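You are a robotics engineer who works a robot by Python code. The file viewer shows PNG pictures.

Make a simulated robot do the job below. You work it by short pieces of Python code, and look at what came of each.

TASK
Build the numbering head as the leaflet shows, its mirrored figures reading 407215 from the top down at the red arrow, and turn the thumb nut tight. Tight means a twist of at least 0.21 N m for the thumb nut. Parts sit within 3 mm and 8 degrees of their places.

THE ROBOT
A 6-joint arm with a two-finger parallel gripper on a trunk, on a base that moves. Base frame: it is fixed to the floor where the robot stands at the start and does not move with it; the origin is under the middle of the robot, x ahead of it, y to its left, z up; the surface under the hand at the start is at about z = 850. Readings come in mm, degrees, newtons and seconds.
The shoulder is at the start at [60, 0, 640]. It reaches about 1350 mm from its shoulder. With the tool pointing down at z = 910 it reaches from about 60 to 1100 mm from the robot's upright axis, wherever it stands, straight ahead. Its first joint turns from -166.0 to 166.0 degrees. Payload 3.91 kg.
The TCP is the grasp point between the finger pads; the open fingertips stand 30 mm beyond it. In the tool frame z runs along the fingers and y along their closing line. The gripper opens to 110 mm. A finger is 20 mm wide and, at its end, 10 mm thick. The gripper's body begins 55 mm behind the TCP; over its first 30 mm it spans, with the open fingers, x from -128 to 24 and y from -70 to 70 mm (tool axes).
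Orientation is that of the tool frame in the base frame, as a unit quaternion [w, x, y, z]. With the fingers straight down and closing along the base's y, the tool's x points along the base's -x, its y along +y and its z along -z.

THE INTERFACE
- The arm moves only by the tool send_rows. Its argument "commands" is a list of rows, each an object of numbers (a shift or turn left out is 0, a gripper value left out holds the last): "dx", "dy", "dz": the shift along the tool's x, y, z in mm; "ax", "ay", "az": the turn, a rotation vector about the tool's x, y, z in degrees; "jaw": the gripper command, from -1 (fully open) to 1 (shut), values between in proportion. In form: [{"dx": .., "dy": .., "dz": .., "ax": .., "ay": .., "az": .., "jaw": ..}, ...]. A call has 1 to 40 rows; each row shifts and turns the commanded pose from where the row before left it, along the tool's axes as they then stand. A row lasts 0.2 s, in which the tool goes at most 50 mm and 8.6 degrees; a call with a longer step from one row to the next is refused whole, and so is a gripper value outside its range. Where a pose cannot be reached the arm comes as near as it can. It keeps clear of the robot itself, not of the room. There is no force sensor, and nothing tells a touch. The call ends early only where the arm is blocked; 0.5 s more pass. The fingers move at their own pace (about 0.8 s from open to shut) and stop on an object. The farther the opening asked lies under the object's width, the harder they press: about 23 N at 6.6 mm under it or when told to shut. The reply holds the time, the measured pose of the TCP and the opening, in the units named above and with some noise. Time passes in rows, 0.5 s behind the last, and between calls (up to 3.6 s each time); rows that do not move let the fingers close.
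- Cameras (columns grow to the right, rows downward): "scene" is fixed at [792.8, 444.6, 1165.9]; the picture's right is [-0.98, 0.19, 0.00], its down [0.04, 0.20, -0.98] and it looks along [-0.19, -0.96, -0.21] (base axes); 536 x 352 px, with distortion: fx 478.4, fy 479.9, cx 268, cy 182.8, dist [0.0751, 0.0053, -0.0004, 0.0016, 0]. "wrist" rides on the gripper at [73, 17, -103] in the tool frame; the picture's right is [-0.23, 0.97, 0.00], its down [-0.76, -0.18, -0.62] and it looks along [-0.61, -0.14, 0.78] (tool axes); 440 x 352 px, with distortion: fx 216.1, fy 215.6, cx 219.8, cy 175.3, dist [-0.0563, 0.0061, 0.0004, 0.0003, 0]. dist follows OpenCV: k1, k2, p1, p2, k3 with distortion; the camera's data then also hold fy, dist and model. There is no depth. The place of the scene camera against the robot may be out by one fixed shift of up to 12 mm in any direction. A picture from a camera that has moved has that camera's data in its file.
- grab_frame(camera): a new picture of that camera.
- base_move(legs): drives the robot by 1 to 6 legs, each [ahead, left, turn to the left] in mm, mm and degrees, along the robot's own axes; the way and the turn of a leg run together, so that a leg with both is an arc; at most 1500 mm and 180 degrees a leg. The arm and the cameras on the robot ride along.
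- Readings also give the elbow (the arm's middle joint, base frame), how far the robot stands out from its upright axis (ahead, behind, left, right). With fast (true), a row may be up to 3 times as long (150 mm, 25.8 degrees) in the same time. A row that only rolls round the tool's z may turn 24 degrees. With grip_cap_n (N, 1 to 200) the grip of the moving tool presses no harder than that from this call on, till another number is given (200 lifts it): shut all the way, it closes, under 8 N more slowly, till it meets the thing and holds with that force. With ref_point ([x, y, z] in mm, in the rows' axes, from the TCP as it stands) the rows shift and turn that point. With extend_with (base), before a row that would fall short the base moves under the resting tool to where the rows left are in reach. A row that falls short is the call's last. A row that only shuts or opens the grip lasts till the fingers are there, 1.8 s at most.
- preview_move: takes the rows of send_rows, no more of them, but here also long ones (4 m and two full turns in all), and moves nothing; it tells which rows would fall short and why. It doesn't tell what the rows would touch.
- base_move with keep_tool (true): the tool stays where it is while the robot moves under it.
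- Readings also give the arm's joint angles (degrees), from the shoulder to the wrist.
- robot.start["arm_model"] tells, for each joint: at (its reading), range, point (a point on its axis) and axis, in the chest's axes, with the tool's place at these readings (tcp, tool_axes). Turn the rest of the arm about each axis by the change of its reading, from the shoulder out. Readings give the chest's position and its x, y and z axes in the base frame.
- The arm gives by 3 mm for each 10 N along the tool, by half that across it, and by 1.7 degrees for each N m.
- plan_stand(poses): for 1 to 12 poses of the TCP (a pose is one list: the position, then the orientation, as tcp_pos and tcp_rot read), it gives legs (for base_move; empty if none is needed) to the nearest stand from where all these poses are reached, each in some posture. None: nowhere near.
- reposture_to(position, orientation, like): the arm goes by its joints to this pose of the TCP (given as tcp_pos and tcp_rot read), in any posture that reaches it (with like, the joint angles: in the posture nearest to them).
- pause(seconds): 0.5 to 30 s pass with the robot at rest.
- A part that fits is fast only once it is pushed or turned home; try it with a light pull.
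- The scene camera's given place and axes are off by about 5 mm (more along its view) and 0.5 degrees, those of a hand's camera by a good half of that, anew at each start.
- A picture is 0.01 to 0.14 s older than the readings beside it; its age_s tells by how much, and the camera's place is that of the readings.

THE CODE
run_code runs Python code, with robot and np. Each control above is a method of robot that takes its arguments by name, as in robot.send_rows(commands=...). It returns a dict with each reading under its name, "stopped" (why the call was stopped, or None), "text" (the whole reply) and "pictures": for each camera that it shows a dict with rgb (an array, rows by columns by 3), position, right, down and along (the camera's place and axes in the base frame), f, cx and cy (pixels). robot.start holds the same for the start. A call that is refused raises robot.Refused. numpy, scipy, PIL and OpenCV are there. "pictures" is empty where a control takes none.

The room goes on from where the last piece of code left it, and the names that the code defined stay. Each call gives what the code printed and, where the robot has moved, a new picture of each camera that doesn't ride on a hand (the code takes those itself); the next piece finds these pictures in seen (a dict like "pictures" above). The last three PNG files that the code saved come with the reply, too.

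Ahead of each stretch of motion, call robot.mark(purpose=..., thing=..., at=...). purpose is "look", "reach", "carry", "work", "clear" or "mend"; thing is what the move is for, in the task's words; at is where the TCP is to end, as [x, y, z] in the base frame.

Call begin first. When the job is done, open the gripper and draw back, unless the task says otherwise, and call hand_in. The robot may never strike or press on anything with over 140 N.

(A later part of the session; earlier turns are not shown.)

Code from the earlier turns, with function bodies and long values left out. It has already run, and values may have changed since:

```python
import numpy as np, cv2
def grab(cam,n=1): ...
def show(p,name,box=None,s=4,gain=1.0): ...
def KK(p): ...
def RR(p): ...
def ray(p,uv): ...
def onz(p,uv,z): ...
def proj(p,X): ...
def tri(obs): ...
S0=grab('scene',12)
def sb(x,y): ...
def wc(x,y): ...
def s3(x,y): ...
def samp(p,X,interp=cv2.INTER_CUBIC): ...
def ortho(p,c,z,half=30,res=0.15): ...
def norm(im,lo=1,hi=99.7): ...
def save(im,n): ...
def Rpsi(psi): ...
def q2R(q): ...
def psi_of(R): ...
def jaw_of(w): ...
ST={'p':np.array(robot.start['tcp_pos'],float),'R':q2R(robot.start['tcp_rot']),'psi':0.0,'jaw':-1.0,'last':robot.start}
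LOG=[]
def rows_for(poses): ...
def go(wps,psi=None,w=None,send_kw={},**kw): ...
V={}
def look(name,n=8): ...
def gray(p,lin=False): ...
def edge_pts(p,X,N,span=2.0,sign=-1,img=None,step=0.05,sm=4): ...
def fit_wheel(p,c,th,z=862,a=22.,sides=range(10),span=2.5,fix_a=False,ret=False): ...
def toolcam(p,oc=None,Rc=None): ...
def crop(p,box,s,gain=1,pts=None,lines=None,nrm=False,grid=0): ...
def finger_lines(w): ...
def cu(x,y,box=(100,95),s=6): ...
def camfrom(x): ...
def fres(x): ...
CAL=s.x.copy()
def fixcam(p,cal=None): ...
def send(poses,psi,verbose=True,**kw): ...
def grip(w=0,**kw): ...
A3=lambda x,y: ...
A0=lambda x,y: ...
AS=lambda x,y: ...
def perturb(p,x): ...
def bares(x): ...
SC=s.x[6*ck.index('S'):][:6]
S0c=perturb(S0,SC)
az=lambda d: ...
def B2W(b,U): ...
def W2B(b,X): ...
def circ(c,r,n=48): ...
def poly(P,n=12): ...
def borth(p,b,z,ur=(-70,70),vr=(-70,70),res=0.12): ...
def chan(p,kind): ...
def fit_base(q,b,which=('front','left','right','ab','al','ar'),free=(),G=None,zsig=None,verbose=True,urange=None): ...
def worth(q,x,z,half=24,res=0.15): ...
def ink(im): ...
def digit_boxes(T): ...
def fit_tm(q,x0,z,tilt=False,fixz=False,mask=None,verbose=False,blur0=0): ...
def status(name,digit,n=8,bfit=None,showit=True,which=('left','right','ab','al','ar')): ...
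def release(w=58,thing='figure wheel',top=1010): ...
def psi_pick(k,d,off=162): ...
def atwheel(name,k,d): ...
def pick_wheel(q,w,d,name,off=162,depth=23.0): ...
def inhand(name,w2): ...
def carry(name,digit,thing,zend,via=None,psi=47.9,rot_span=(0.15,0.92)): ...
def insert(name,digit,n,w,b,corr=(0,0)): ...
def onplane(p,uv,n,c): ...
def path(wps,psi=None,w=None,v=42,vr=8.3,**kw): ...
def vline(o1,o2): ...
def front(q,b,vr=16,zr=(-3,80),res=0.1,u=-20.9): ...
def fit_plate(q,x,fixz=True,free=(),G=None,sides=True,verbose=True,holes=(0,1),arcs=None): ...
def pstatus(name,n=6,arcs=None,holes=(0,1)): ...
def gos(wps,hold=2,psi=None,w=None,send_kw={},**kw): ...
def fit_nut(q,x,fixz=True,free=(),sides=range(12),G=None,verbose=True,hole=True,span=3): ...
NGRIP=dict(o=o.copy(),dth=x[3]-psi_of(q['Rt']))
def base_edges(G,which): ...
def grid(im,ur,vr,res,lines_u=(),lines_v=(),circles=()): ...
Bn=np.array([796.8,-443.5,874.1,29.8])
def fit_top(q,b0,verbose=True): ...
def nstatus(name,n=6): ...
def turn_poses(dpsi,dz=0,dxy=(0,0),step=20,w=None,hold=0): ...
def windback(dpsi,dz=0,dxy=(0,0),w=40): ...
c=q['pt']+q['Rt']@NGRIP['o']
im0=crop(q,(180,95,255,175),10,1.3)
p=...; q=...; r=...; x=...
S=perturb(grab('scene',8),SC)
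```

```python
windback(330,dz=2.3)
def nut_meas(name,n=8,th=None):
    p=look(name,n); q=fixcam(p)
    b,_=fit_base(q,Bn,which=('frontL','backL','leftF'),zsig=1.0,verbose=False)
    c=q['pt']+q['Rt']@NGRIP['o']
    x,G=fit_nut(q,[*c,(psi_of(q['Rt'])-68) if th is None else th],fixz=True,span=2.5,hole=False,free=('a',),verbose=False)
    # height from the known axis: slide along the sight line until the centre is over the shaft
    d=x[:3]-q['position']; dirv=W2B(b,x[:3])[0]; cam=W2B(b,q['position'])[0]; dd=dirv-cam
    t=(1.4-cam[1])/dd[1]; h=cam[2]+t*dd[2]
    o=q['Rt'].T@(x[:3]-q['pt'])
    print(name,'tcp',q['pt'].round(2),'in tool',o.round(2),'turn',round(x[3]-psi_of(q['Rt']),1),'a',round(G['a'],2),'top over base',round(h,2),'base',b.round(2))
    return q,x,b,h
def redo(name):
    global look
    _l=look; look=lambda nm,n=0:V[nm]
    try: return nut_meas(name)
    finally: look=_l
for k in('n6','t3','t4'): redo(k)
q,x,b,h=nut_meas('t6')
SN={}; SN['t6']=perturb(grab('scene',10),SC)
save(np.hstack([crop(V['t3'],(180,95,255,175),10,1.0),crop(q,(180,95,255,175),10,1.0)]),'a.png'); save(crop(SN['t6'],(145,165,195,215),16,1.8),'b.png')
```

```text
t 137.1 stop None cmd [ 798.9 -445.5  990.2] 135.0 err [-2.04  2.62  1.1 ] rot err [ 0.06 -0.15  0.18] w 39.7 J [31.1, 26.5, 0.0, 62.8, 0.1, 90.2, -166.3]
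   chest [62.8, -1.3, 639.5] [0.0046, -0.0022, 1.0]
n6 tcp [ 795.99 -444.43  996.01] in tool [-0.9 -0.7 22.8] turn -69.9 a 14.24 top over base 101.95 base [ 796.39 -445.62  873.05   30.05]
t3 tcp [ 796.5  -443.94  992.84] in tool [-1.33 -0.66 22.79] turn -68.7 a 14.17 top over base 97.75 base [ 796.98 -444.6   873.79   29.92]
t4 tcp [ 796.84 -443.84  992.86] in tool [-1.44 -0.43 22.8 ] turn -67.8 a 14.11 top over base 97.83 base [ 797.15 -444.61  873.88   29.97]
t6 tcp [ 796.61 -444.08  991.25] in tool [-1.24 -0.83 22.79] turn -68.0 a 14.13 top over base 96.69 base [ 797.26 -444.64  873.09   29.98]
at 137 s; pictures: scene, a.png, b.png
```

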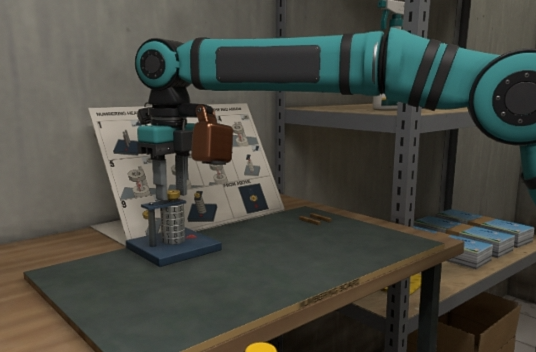

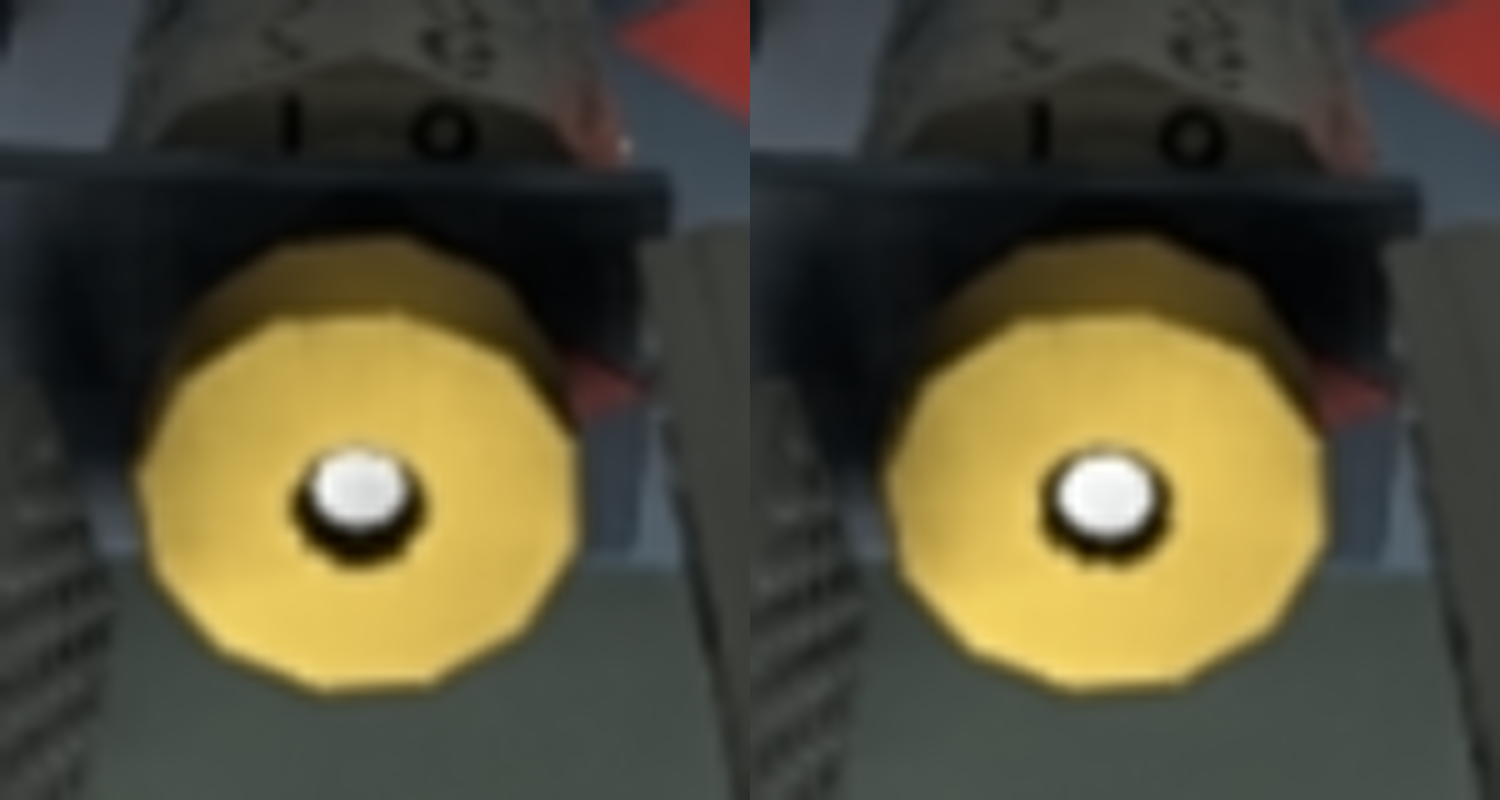

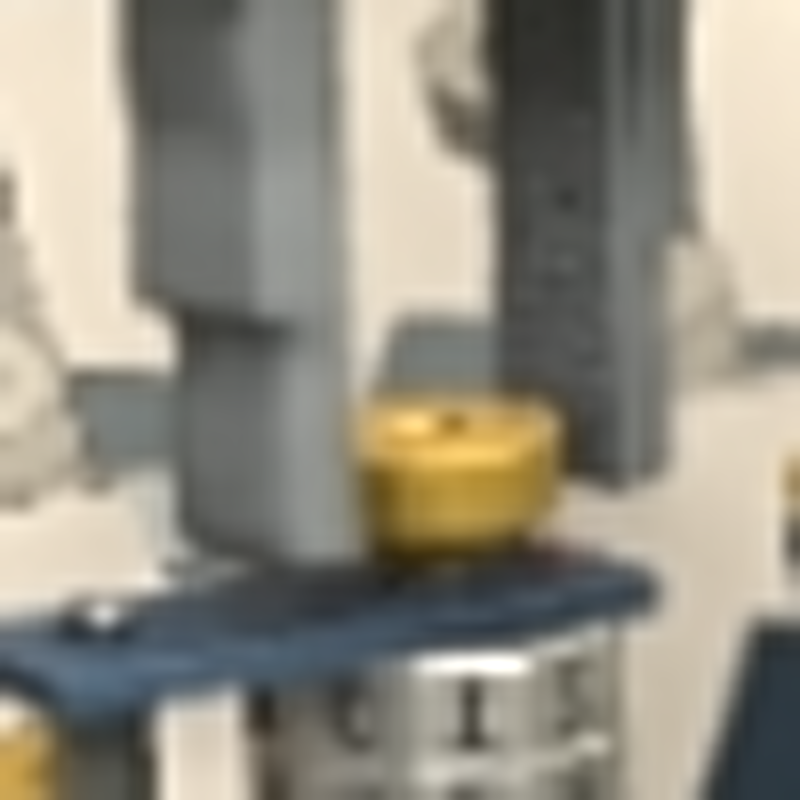

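```python
def stroke(name,ang,back,step=22):
    r=grip(0,verbose=False); w0=r['width']
    assert 25<w0<31,w0
    r=send(*turn_poses(-ang,-1.25*ang/360,step=step)); print('   width at grip',w0)
    p=look(name+'e',3); q=fixcam(p); x,G=fit_nut(q,[*(q['pt']+q['Rt']@NGRIP['o']),psi_of(q['Rt'])-68],fixz=True,span=2.,hole=False,free=('a',),verbose=False)
    print('   end: in tool',(q['Rt'].T@(x[:3]-q['pt'])).round(2),'turn',round(x[3]-psi_of(q['Rt']),1))
    if r['stopped'] or abs(r['width']-w0)>0.5: print('CHANGED'); return None
    if back:
        windback(back); out=nut_meas(name,6); SN[name]=perturb(grab('scene',6),SC); return out
out=stroke('u3',330,331.9)
if out: out=stroke('u4',315,315)
save(np.hstack([crop(V[k],(180,95,255,175),10,1.0) for k in('u3','u4') if k in V]),'a.png'); save(np.hstack([crop(SN[k],(145,165,195,215),10,1.8) for k in SN]),'b.png')
```

```text
t 141.7 stop None cmd [ 798.9 -445.5  989.1] -195.0 err [-2.54  2.42  1.85] rot err [-0.11  0.01 -0.29] w 28.8 J [31.0, 26.7, 0.0, 62.8, 0.0, 90.3, 164.1]
   chest [62.7, -1.1, 639.5] [0.0044, -0.0019, 1.0]
   width at grip 28.8
   end: in tool [-1.09 -0.51 22.79] turn -68.4
t 146.1 stop None cmd [ 798.9 -445.5  989.1] 136.9 err [-2.44  2.72  1.35] rot err [ 0.11 -0.04  0.03] w 39.8 J [31.0, 26.6, 0.0, 62.8, 0.1, 90.3, -168.0]
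   chest [62.8, -1.3, 639.5] [0.0046, -0.0022, 1.0]
u3 tcp [ 795.99 -443.8   989.94] in tool [-1.15 -0.25 22.79] turn -70.6 a 14.18 top over base 95.38 base [ 796.14 -444.85  873.13   29.93]
t 150.5 stop None cmd [ 798.9 -445.5  988. ] -178.1 err [-2.44  3.22  0.04] rot err [-0.23 -0.   -0.07] w 27.0 J [31.0, 26.5, 0.0, 63.1, -0.2, 89.9, 147.1]
   chest [62.7, -1.2, 639.5] [0.0044, -0.002, 1.0]
   width at grip 27.1
   end: in tool [-0.96 -0.78 22.79] turn -70.6
t 154.8 stop None cmd [ 798.9 -445.5  988. ] 136.9 err [-2.44  2.22  0.34] rot err [-0.08 -0.21  0.18] w 40.0 J [31.1, 26.6, 0.0, 63.2, 0.1, 89.8, -168.1]
   chest [62.8, -1.3, 639.5] [0.0046, -0.0022, 1.0]
u4 tcp [ 797.84 -444.71  987.53] in tool [-2.33 -0.65 22.79] turn -82.3 a 14.3 top over base 94.29 base [ 797.86 -445.    872.56   30.01]
at 155 s; pictures: scene, a.png, b.png
```

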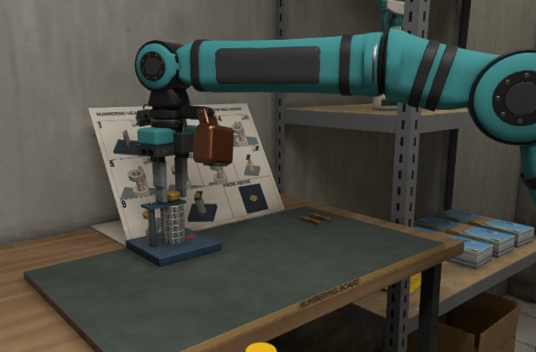

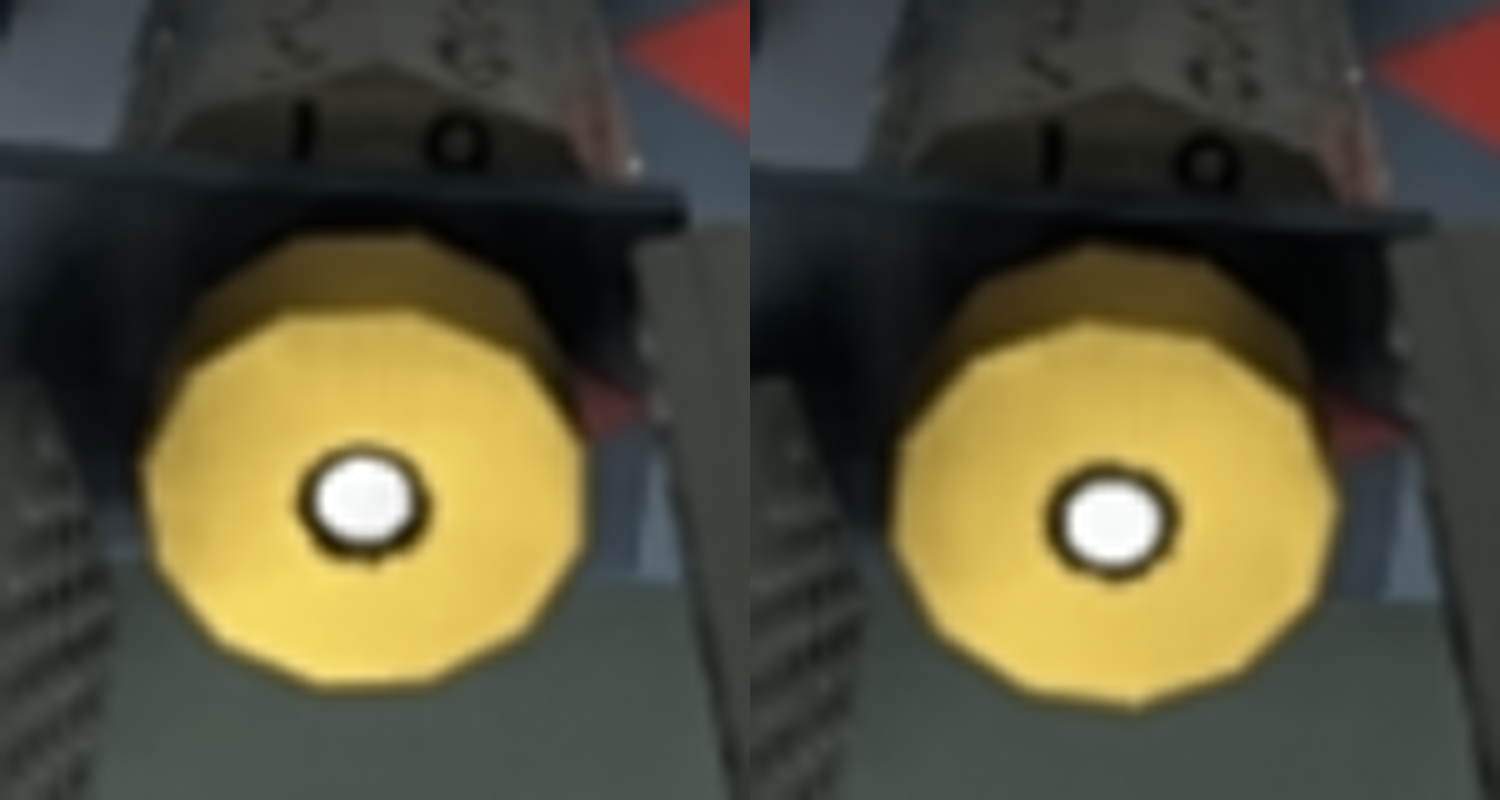

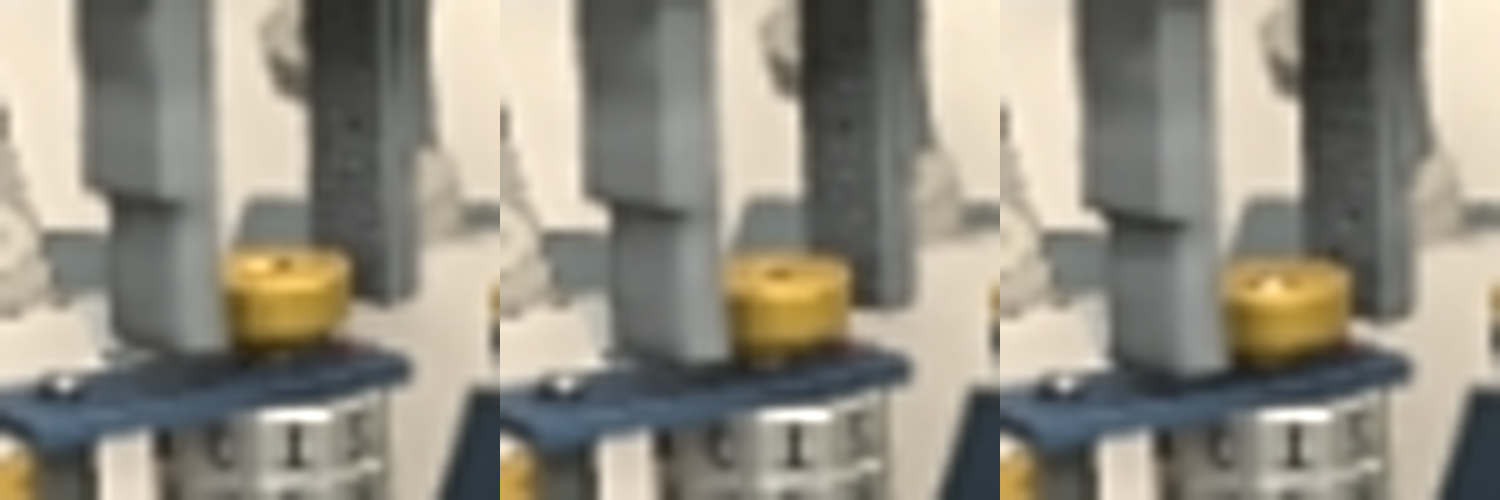

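```python
ims=[]
for k,th in(('u3',-70.6),('u4',-85.3),('n2',None),('n2b',None)):
    q=fixcam(V[k]); c=q['pt']+q['Rt']@NGRIP['o']
    x,G=fit_nut(q,[*c,psi_of(q['Rt'])+th if th else 12.4],fixz=False,span=2.5,hole=False,verbose=False)
    x,G=fit_nut(q,x,fixz=True,span=2.,hole=False,free=('a',),verbose=False)
    cam=W2B(x,q['position'])[0]; kk=np.round(np.degrees(np.arctan2(cam[1],cam[0]))/30)*30
    xx=np.r_[x[:3],x[3]+kk+180]
    im=np.ascontiguousarray(norm(front(q,xx,vr=6,zr=(-17,3),res=0.03,u=-14.45)).astype(np.uint8))
    for z in range(0,16): y=int((3+z)/.03); cv2.line(im,(0,y),(80 if z%5==0 else 40,y),(0,255,255))
    ims.append(im); print(k,(q['Rt'].T@(x[:3]-q['pt'])).round(2))
save(np.hstack(ims),'a.png')
S=SN['u4']; Bs=np.array([796.3,-442.0,874.6,29.85])
L=[proj(S,B2W(Bs,circ([0,0,z],14.8))) for z in(77.1,93.1)]+[proj(S,B2W(Bs,poly([[-21,-14.68,77.1],[53.3,-14.68,77.1],[53.3,14.68,77.1],[-21,14.68,77.1],[-21,-14.68,77.1]])))]
save(np.hstack([crop(S,(145,180,195,215),16,1.8),crop(S,(145,180,195,215),16,1.8,lines=L)]),'b.png')
```

```text
u3 [-2.46 -0.58 25.1 ]
u4 [-3.05 -0.83 24.03]
n2 [-1.54 -1.36 21.26]
n2b [-1.   -0.13 22.64]
at 155 s; pictures: a.png, b.png
```

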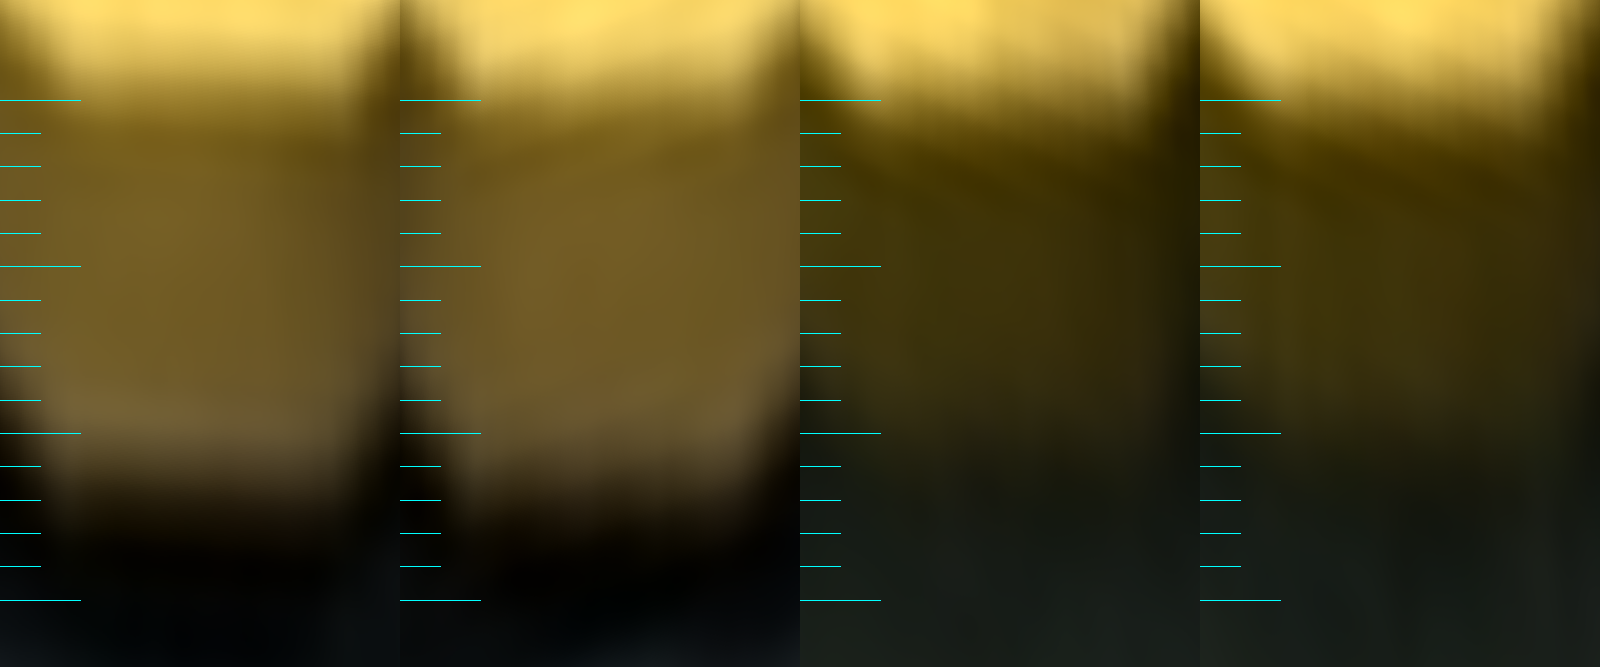

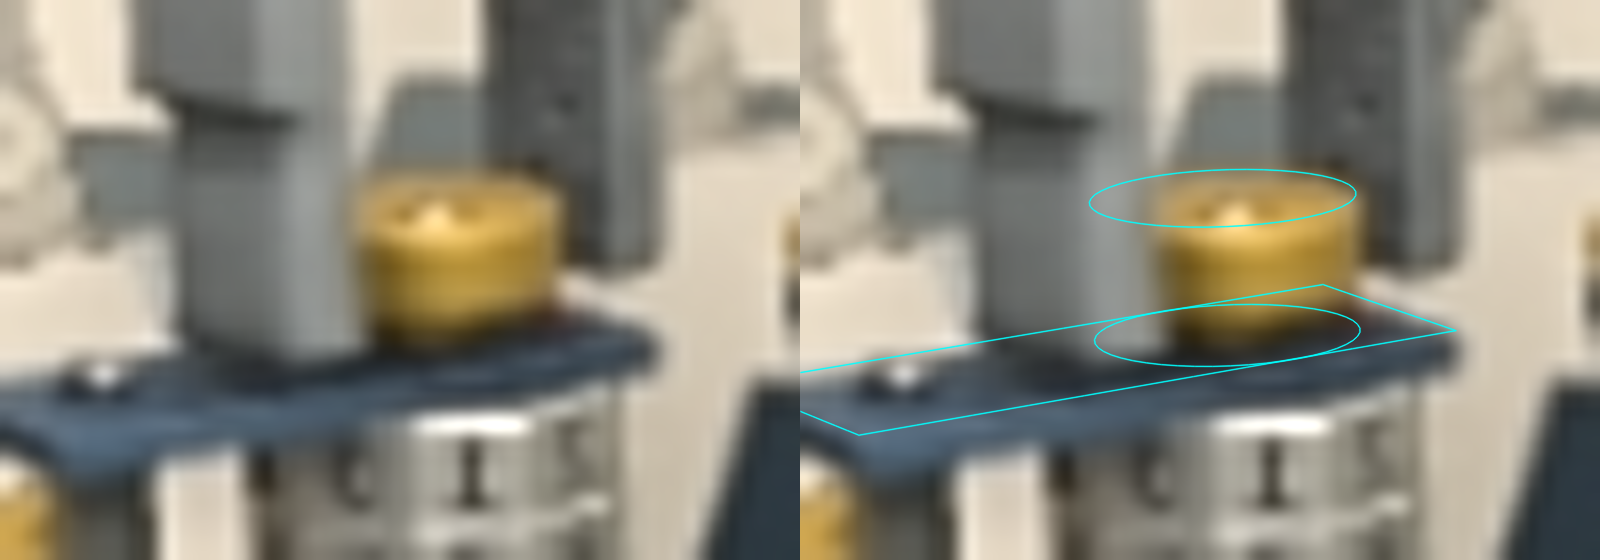

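```python
def stroke(name,ang,back,step=22,bz=0,bxy=(0,0),kw={}):
    r=grip(0,verbose=False,**kw); w0=r['width']
    assert 25<w0<31,w0
    r=send(*turn_poses(-ang,-1.25*ang/360,step=step)); print('   width at grip',w0)
    p=look(name+'e',3); q=fixcam(p); x,G=fit_nut(q,[*(q['pt']+q['Rt']@NGRIP['o']),psi_of(q['Rt'])+REL[0]],fixz=True,span=2.,hole=False,free=('a',),verbose=False)
    t=x[3]-psi_of(q['Rt']); print('   end: in tool',(q['Rt'].T@(x[:3]-q['pt'])).round(2),'turn',round(t,1),'expected',round(REL[0],1))
    if r['stopped'] or abs(r['width']-w0)>0.5 or abs(t-REL[0])>4: print('CHANGED'); return None
    if back:
        windback(back,dz=bz,dxy=bxy); REL[0]=(REL[0]-back+90)%30-90; out=nut_meas(name,6,th=ST['psi']+REL[0]); SN[name]=perturb(grab('scene',6),SC); return out
REL=[-85.3]
out=stroke('u5',315,315,bz=0.6,bxy=(-0.2,0.2))
if out: out=stroke('u6',315,315,bz=0.2)
save(np.hstack([crop(V[k],(180,95,255,175),10,1.0) for k in('u5','u6') if k in V]),'a.png'); save(np.hstack([crop(SN[k],(145,180,195,215),10,1.8) for k in list(SN)[-3:]]),'b.png')
```

```text
t 159.1 stop None cmd [ 798.9 -445.5  986.9] -178.1 err [-1.44  1.92  1.33] rot err [ 0.   -0.11 -0.07] w 26.9 J [31.1, 26.5, 0.0, 63.3, 0.1, 89.7, 147.1]
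   chest [63.1, -1.4, 639.5] [0.005, -0.0023, 1.0]
   width at grip 26.9
   end: in tool [-2.05 -0.74 22.79] turn -80.6 expected -85.3
CHANGED
Traceback (most recent call last):
  File "code76", line 14, in <module>
    save(np.hstack([crop(V[k],(180,95,255,175),10,1.0) for k in('u5','u6') if k in V]),'a.png'); save(np.hstack([crop(SN[k],(145,180,195,215),10,1.8) for k in list(SN)[-3:]]),'b.png')
         ~~~~~~~~~^^^^^^^^^^^^^^^^^^^^^^^^^^^^^^^^^^^^^^^^^^^^^^^^^^^^^^^^^^^^^^^^^^^^
ValueError: need at least one array to concatenate
at 159 s; pictures: scene
```

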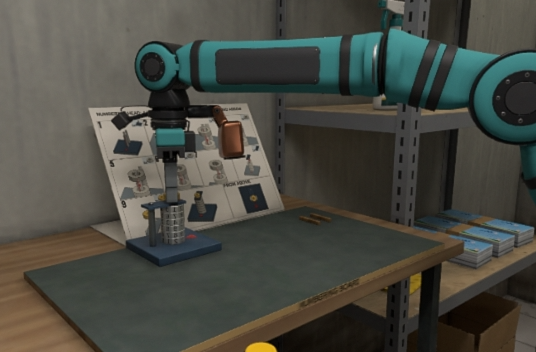

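```python
p=look('u5e',8)
for k in('u3','u4e','u4','u5e'):
    q=fixcam(V[k]); o=[]
    for th in(-90,-85,-80,-75,-70):
        x,G=fit_nut(q,[*(q['pt']+q['Rt']@NGRIP['o']),psi_of(q['Rt'])+th],fixz=True,span=2.,hole=False,free=('a',),verbose=False); o.append(round(x[3]-psi_of(q['Rt']),1))
    print(k,o)
ims=[]
for k in('u3','u4e','u4','u5e'):
    q=toolcam(V[k],*camfrom(CAL)); g=np.arange(-20,20,.1); Y,X=np.meshgrid(g,-g); ims.append(samp(q,np.stack([X-1.3,Y-.5,0*X+22.8],-1)))
save(np.hstack(ims),'a.png')
```

```text
u3 [np.float64(-100.6), np.float64(-73.1), np.float64(-70.6), np.float64(-70.6), np.float64(-70.6)]
u4e [np.float64(-100.1), np.float64(-84.3), np.float64(-70.6), np.float64(-70.6), np.float64(-70.6)]
u4 [np.float64(-82.4), np.float64(-82.3), np.float64(-82.4), np.float64(-82.3), np.float64(-82.3)]
u5e [np.float64(-80.7), np.float64(-80.7), np.float64(-80.8), np.float64(-80.8), np.float64(-80.6)]
at 159 s; pictures: a.png
```

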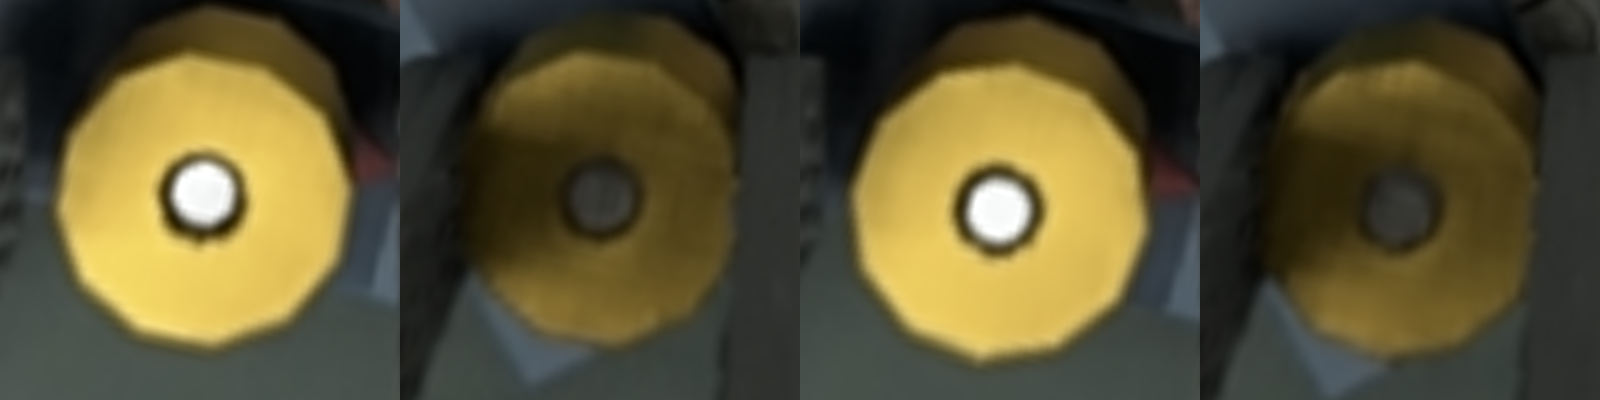

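```python
def stroke(name,ang,back,step=22,bz=0,bxy=(0,0),kw={}):
    r=grip(0,verbose=False,**kw); w0=r['width']
    assert 25<w0<31,w0
    t0=relturn(name+'s')
    r=send(*turn_poses(-ang,-1.25*ang/360,step=step)); t=relturn(name+'e'); d=(t-t0+15)%30-15
    print('   width at grip',w0,'turn in grip',round(t0,1),'->',round(t,1))
    if r['stopped'] or abs(r['width']-w0)>0.5 or abs(d)>3.5: print('CHANGED'); return None
    if back:
        windback(back,dz=bz,dxy=bxy); out=nut_meas(name,6,th=ST['psi']+t-back); SN[name]=perturb(grab('scene',6),SC); return out
def relturn(name,n=3,ret=False):
    p=look(name,n); q=fixcam(p); best=None
    for th in(-90,-80,-70):
        import io,contextlib
        buf=io.StringIO()
        with contextlib.redirect_stdout(buf): x,G=fit_nut(q,[*(q['pt']+q['Rt']@(NGRIP['o']+[-.6,0,0])),psi_of(q['Rt'])+th],fixz=True,span=2.,hole=False,free=('a',))
        X=B2W(x,[[G['a']*np.cos(a)-t*np.sin(a),G['a']*np.sin(a)+t*np.cos(a),0] for a in np.radians(30*np.array(range(12))) for t in(-3.3,-1.5,0,1.5,3.3)])
        N=B2W(x,[[np.cos(a),np.sin(a),0] for a in np.radians(30*np.array(range(12))) for t in range(5)])-x[:3]
        _,st,off=edge_pts(q,X,N,1.0,img=0.5*(chan(q,'R')+q['rgb'][...,1])-0.5*chan(q,'B')); e=np.sum(np.minimum(np.abs(off),.4)*st)/st.sum()
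        if best is None or e<best[0]: best=(e,x)
    x=best[1]; t=(x[3]-psi_of(q['Rt'])+90)%30-90
    return (t,x,q) if ret else t
windback(317,dz=0.6,dxy=(-0.2,0.2)); nut_meas('u5',6,th=ST['psi']-80.7-317); SN['u5']=perturb(grab('scene',6),SC)
out=stroke('u6',311,310.7,bz=0.2)
save(np.hstack([crop(V[k],(180,95,255,175),10,1.0) for k in('u5','u6') if k in V]),'a.png'); save(np.hstack([crop(SN[k],(145,180,195,215),10,1.8) for k in list(SN)[-3:]]),'b.png')
```

```text
t 163.4 stop None cmd [ 798.7 -445.3  987.5] 138.9 err [-2.44  1.92  0.53] rot err [ 0.11 -0.04  0.03] w 39.7 J [31.1, 26.5, 0.0, 63.2, 0.1, 89.9, -170.1]
   chest [62.8, -1.3, 639.5] [0.0045, -0.0022, 1.0]
u5 tcp [ 796.59 -443.83  988.43] in tool [-0.98 -1.4  22.79] turn -400.0 a 14.2 top over base 93.41 base [ 797.76 -444.32  873.87   29.93]
t 167.7 stop None cmd [ 798.7 -445.3  986.4] -172.1 err [-1.54  2.52  0.21] rot err [-0.24  0.1   1.05] w 27.5 J [31.0, 26.6, 0.0, 63.3, -0.2, 89.8, 140.1]
   chest [62.7, -1.2, 639.5] [0.0044, -0.0021, 1.0]
   width at grip 27.5 turn in grip -69.4 -> -63.8
CHANGED
at 168 s; pictures: scene, a.png, b.png
```

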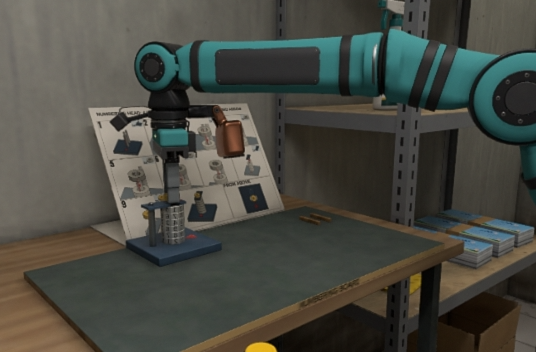

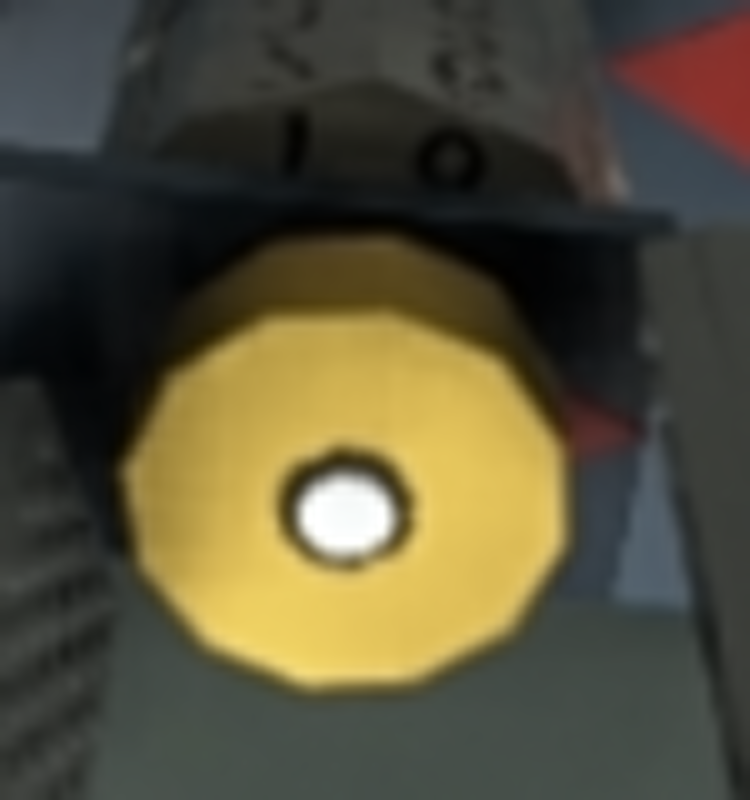

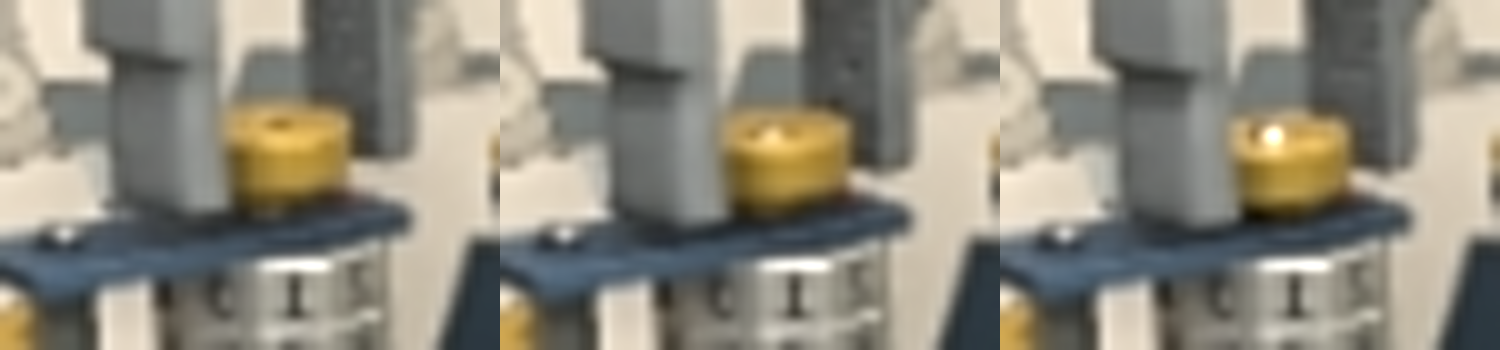

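```python
print(ST['last']['text'])
p=look('u6f',12); q=fixcam(p); print(q['pt'].round(2),psi_of(q['Rt']))
show(p,'a.png',None,3,1.6)
S=perturb(grab('scene',12),SC); SN['u6f']=S
d=np.abs(S['rgb']-SN['u5']['rgb']).mean(2)
save(np.hstack([crop(S,(120,180,230,270),8,1.8),crop({'rgb':np.dstack([d]*3)},(120,180,230,270),8,5)]),'b.png')
ims=[]
for k in('u5','u6s','u6f'):
    qq=toolcam(V[k],*camfrom(CAL)); g=np.arange(-22,22,.09); Y,X=np.meshgrid(g,-g); ims.append(norm(samp(qq,np.stack([X-1.3,Y-.5,0*X+22.8],-1))))
save(np.hstack(ims),'c.png')
for l in LOG[-22:]: 
    Rm=q2R(l[3]); print(round(l[1],1),round((psi_of(Rm)-l[1]+180)%360-180,2),l[4],l[5][-1],round(-l[5][0]-l[5][-1]-l[1],1))
```

```text
time_s: 167.7
tcp_pos: [797.2, -442.8, 986.6]
tcp_rot: [0.002, 0.997, 0.078, -0.001]
width: 27.5
joint angles: [31.0, 26.6, 0.0, 63.3, -0.2, 89.8, 140.1]
elbow: [322.6, -156.6, 1149.6]
joints allow a turn about the tool's z of: [30.0, -310.0]
robot x, y, heading: [1.8, -1.4, 0.1]
stands out: [898.0, 305.0, 305.0, 502.0]
chest position: [62.7, -1.2, 639.5]
chest axes: [[1.0, 0.0, -0.0044], [0.0, 1.0, 0.0021], [0.0044, -0.0021, 1.0]]
[ 797.37 -443.03  986.22] -171.12944598543396
72.5 0.0 39.1 -93.6 0.0
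72.5 0.09 27.0 -93.6 0.0
135.0 0.08 27.0 -166.0 0.0
135.0 -0.03 27.0 -166.0 0.0
135.0 0.08 27.0 -166.1 0.0
-45.0 -0.28 27.0 14.3 -0.3
-195.0 0.29 27.0 163.8 0.2
135.0 0.08 40.2 -166.1 0.0
135.0 0.08 28.9 -166.2 0.1
-195.0 -0.17 28.8 164.2 -0.2
135.0 0.18 39.7 -166.3 0.2
135.0 0.18 28.8 -166.2 0.1
-195.0 -0.29 28.8 164.1 -0.1
136.9 0.03 39.8 -168.0 0.1
136.9 0.03 27.1 -167.9 0.0
-178.1 -0.07 27.0 147.1 0.0
136.9 0.18 40.0 -168.1 0.1
136.9 0.14 26.9 -168.1 0.1
-178.1 -0.07 26.9 147.1 -0.1
138.9 0.03 39.7 -170.1 0.1
138.9 0.03 27.5 -170.1 0.1
-172.1 1.05 27.5 140.1 1.0
at 168 s; pictures: a.png, b.png, c.png
```

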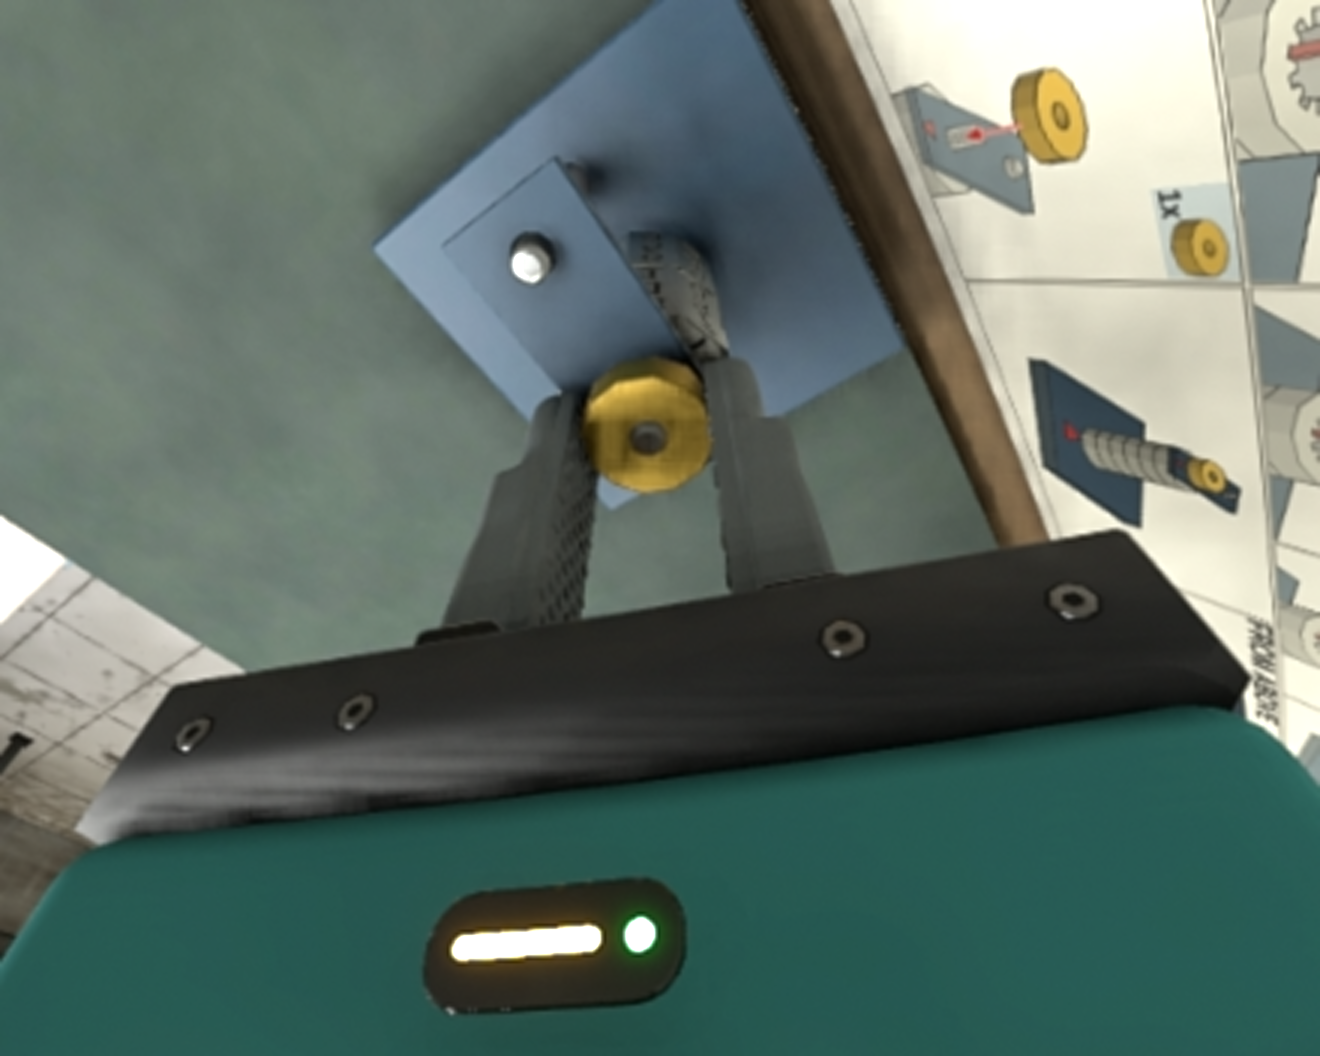

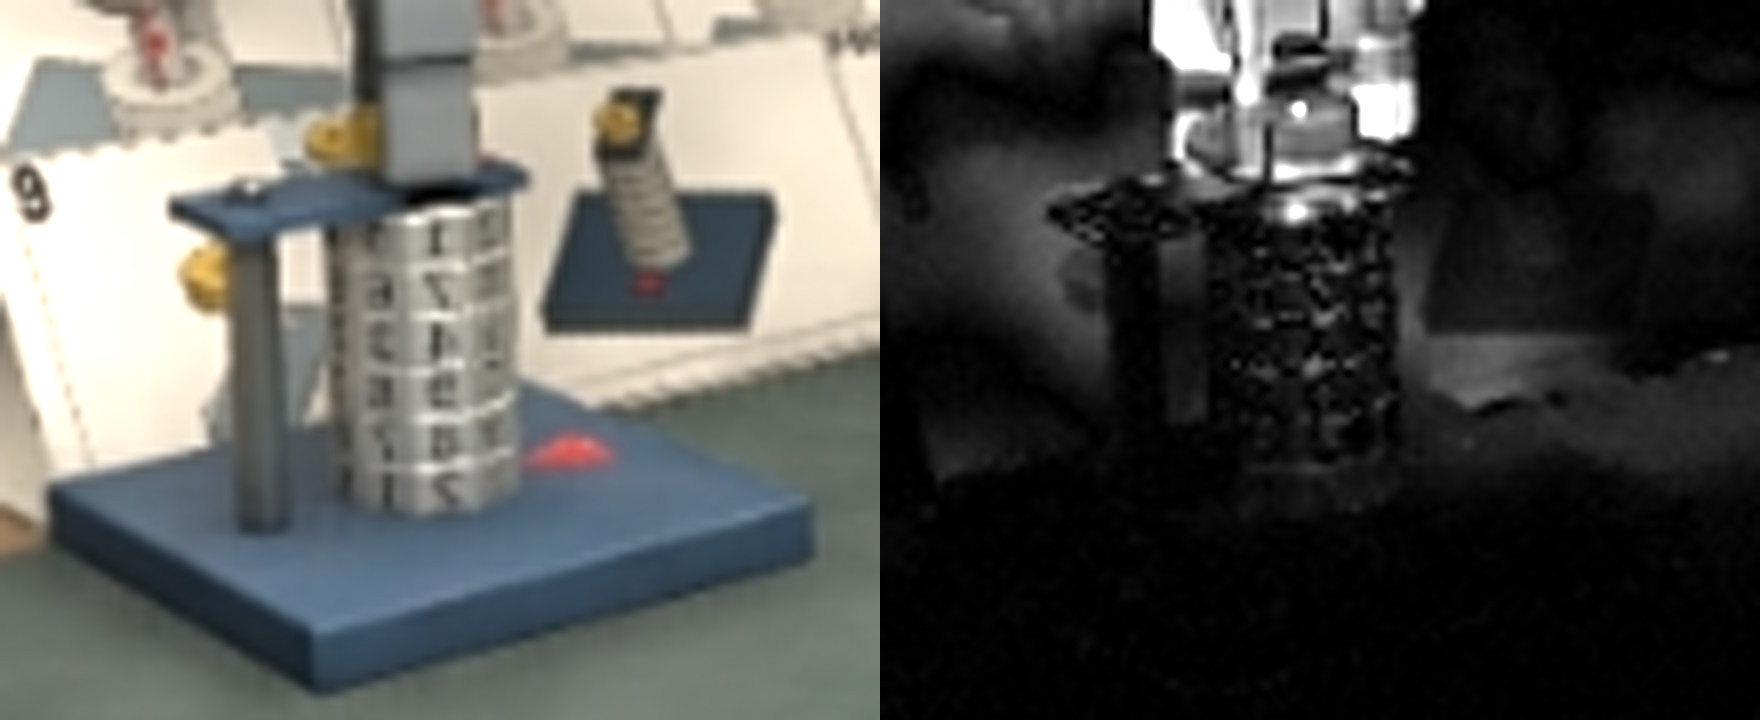

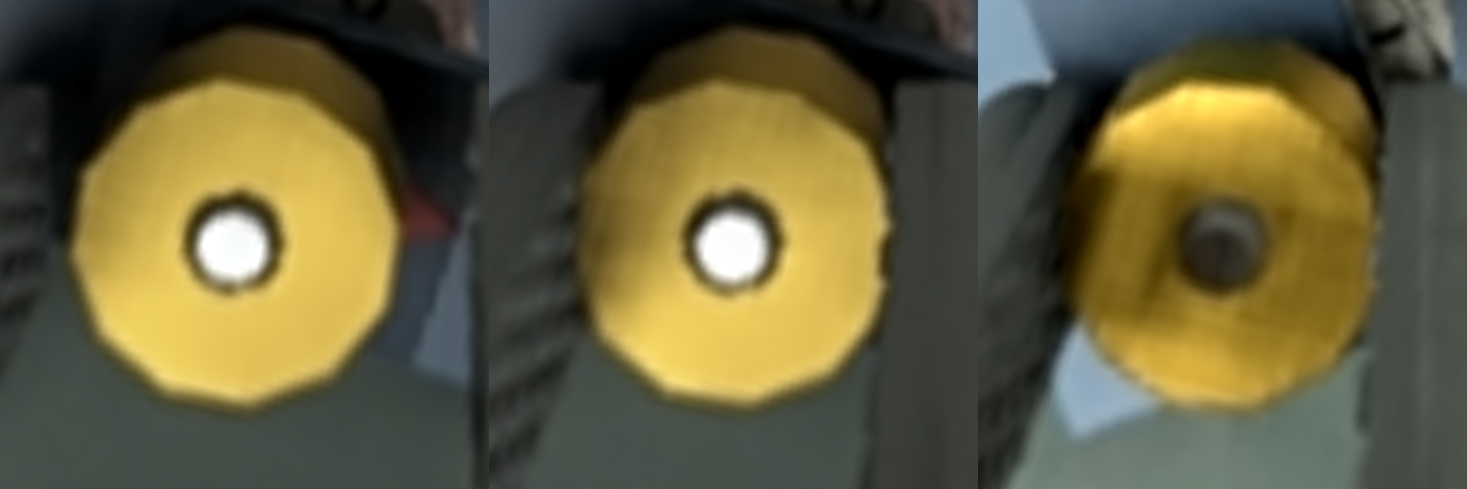

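```python
t0,x0,q0=relturn('v0',6,ret=True)
robot.mark(purpose='clear',thing='thumb nut',at=[740,-380,1110])
r=grip(48)
t1,x1,q1=relturn('v1',10,ret=True)
print('nut turn in the world, held',round(x0[3]%30,2),'free',round(x1[3]%30,2),'wrist lag',round((psi_of(q0['Rt'])-ST['psi']+180)%360-180,2),'->',round((psi_of(q1['Rt'])-ST['psi']+180)%360-180,2))
save(crop(q1,(135,45,275,185),8,1.7),'a.png')
```

```text
t 168.4 stop None cmd [ 798.7 -445.3  986.4] -172.1 err [-2.44  0.62  0.11] rot err [-0.13  0.22  0.01] w 47.9 J [31.1, 26.7, 0.0, 63.2, -0.2, 89.9, 141.0]
   chest [62.8, -1.3, 639.5] [0.0045, -0.0022, 1.0]
nut turn in the world, held 5.45 free 5.16 wrist lag 0.97 -> -0.08
at 168 s; pictures: scene, a.png
```

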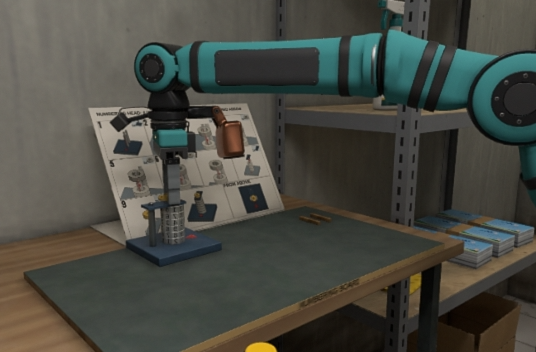

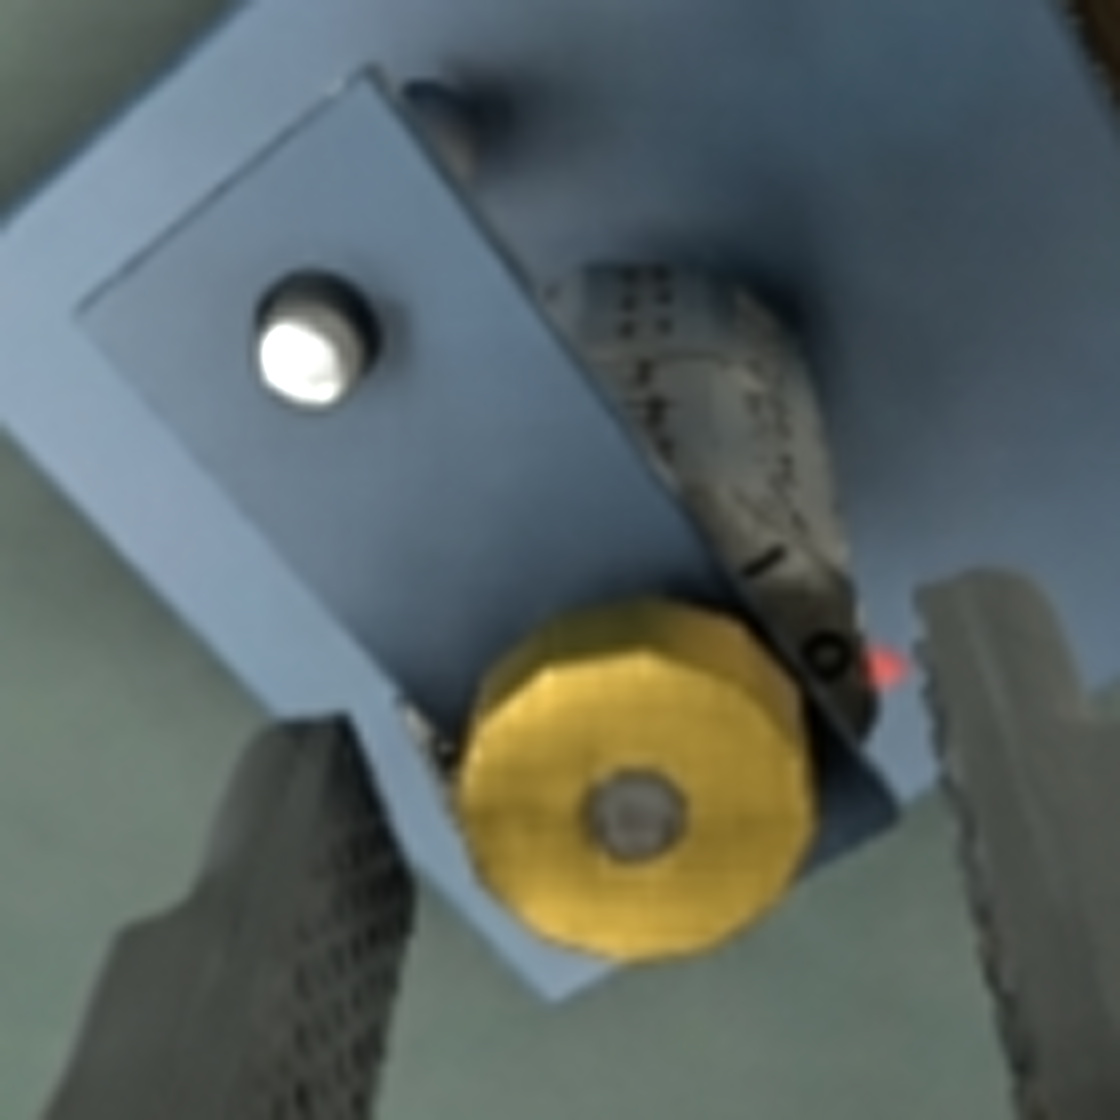

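```python
def zoom(p,box,s,g=1.8): 
    im=cv2.resize(p['rgb'][box[1]:box[3],box[0]:box[2]].astype(np.float32),None,fx=s,fy=s,interpolation=cv2.INTER_LANCZOS4); return np.clip(255*(np.clip(im*g,0,255)/255)**0.7,0,255)
a=zoom(S0,(84,260,114,286),18); 
ims=[zoom(SN[k],(158,184,188,210),18) for k in('t6','u5')]
save(np.hstack([a]+ims),'a.png')
# height of the nut on the board: scene ray against the close hand views
for nm,uvc in(('nut',None),):
    sub=S0['rgb'][262:284,86:112]; y=sub[...,0]-sub[...,2]
    print(np.round(y[:,11:15].mean(1))); print(np.round(sub[:,11:15].mean((1,2))))
for z in(859,862,871,873.5):
    print(z,proj(S0c,[913.6,-330.3,z]).round(1),proj(S0c,[913.6-2.2,-330.3+14.2,z]).round(1))
for k,c in(('F',[944.5,-383.6]),('E',[847,-197]),('D',[817.2,-284.3])): print(k,proj(S0c,[*c,870.7]).round(1))
L=[proj(S0c,circ([*c,z],r)) for c,r,zs in(([913.6,-330.3],14.7,(858.7,870.7)),([944.5,-383.6],21.4,(858.7,870.7)),([817.2,-284.3],21.4,(858.7,870.7))) for z in zs]
save(np.vstack([crop(S0,(62,250,182,295),13,2.0),crop(S0,(62,250,182,295),13,2.0,lines=L)]),'b.png')
```

```text
[ 2.  3.  7. 20. 41. 60. 70. 72. 74. 80. 83. 76. 66. 60. 57. 51. 39. 23.
  9.  2.  1.  0.]
[ 58.  59.  58.  57.  66.  74.  90.  64.  71.  86. 124.  82.  63.  62.
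  62.  63.  48.  27.  32.  46.  54.  57.]
859 [ 96.9 277.3] [ 97.  280.8]
862 [ 96.8 275.5] [ 96.9 278.9]
871 [ 96.5 270.1] [ 96.6 273.4]
873.5 [ 96.4 268.6] [ 96.5 271.9]
F [ 81.6 259.7]
E [134.2 304. ]
D [158.9 276.9]
at 168 s; pictures: a.png, b.png
```

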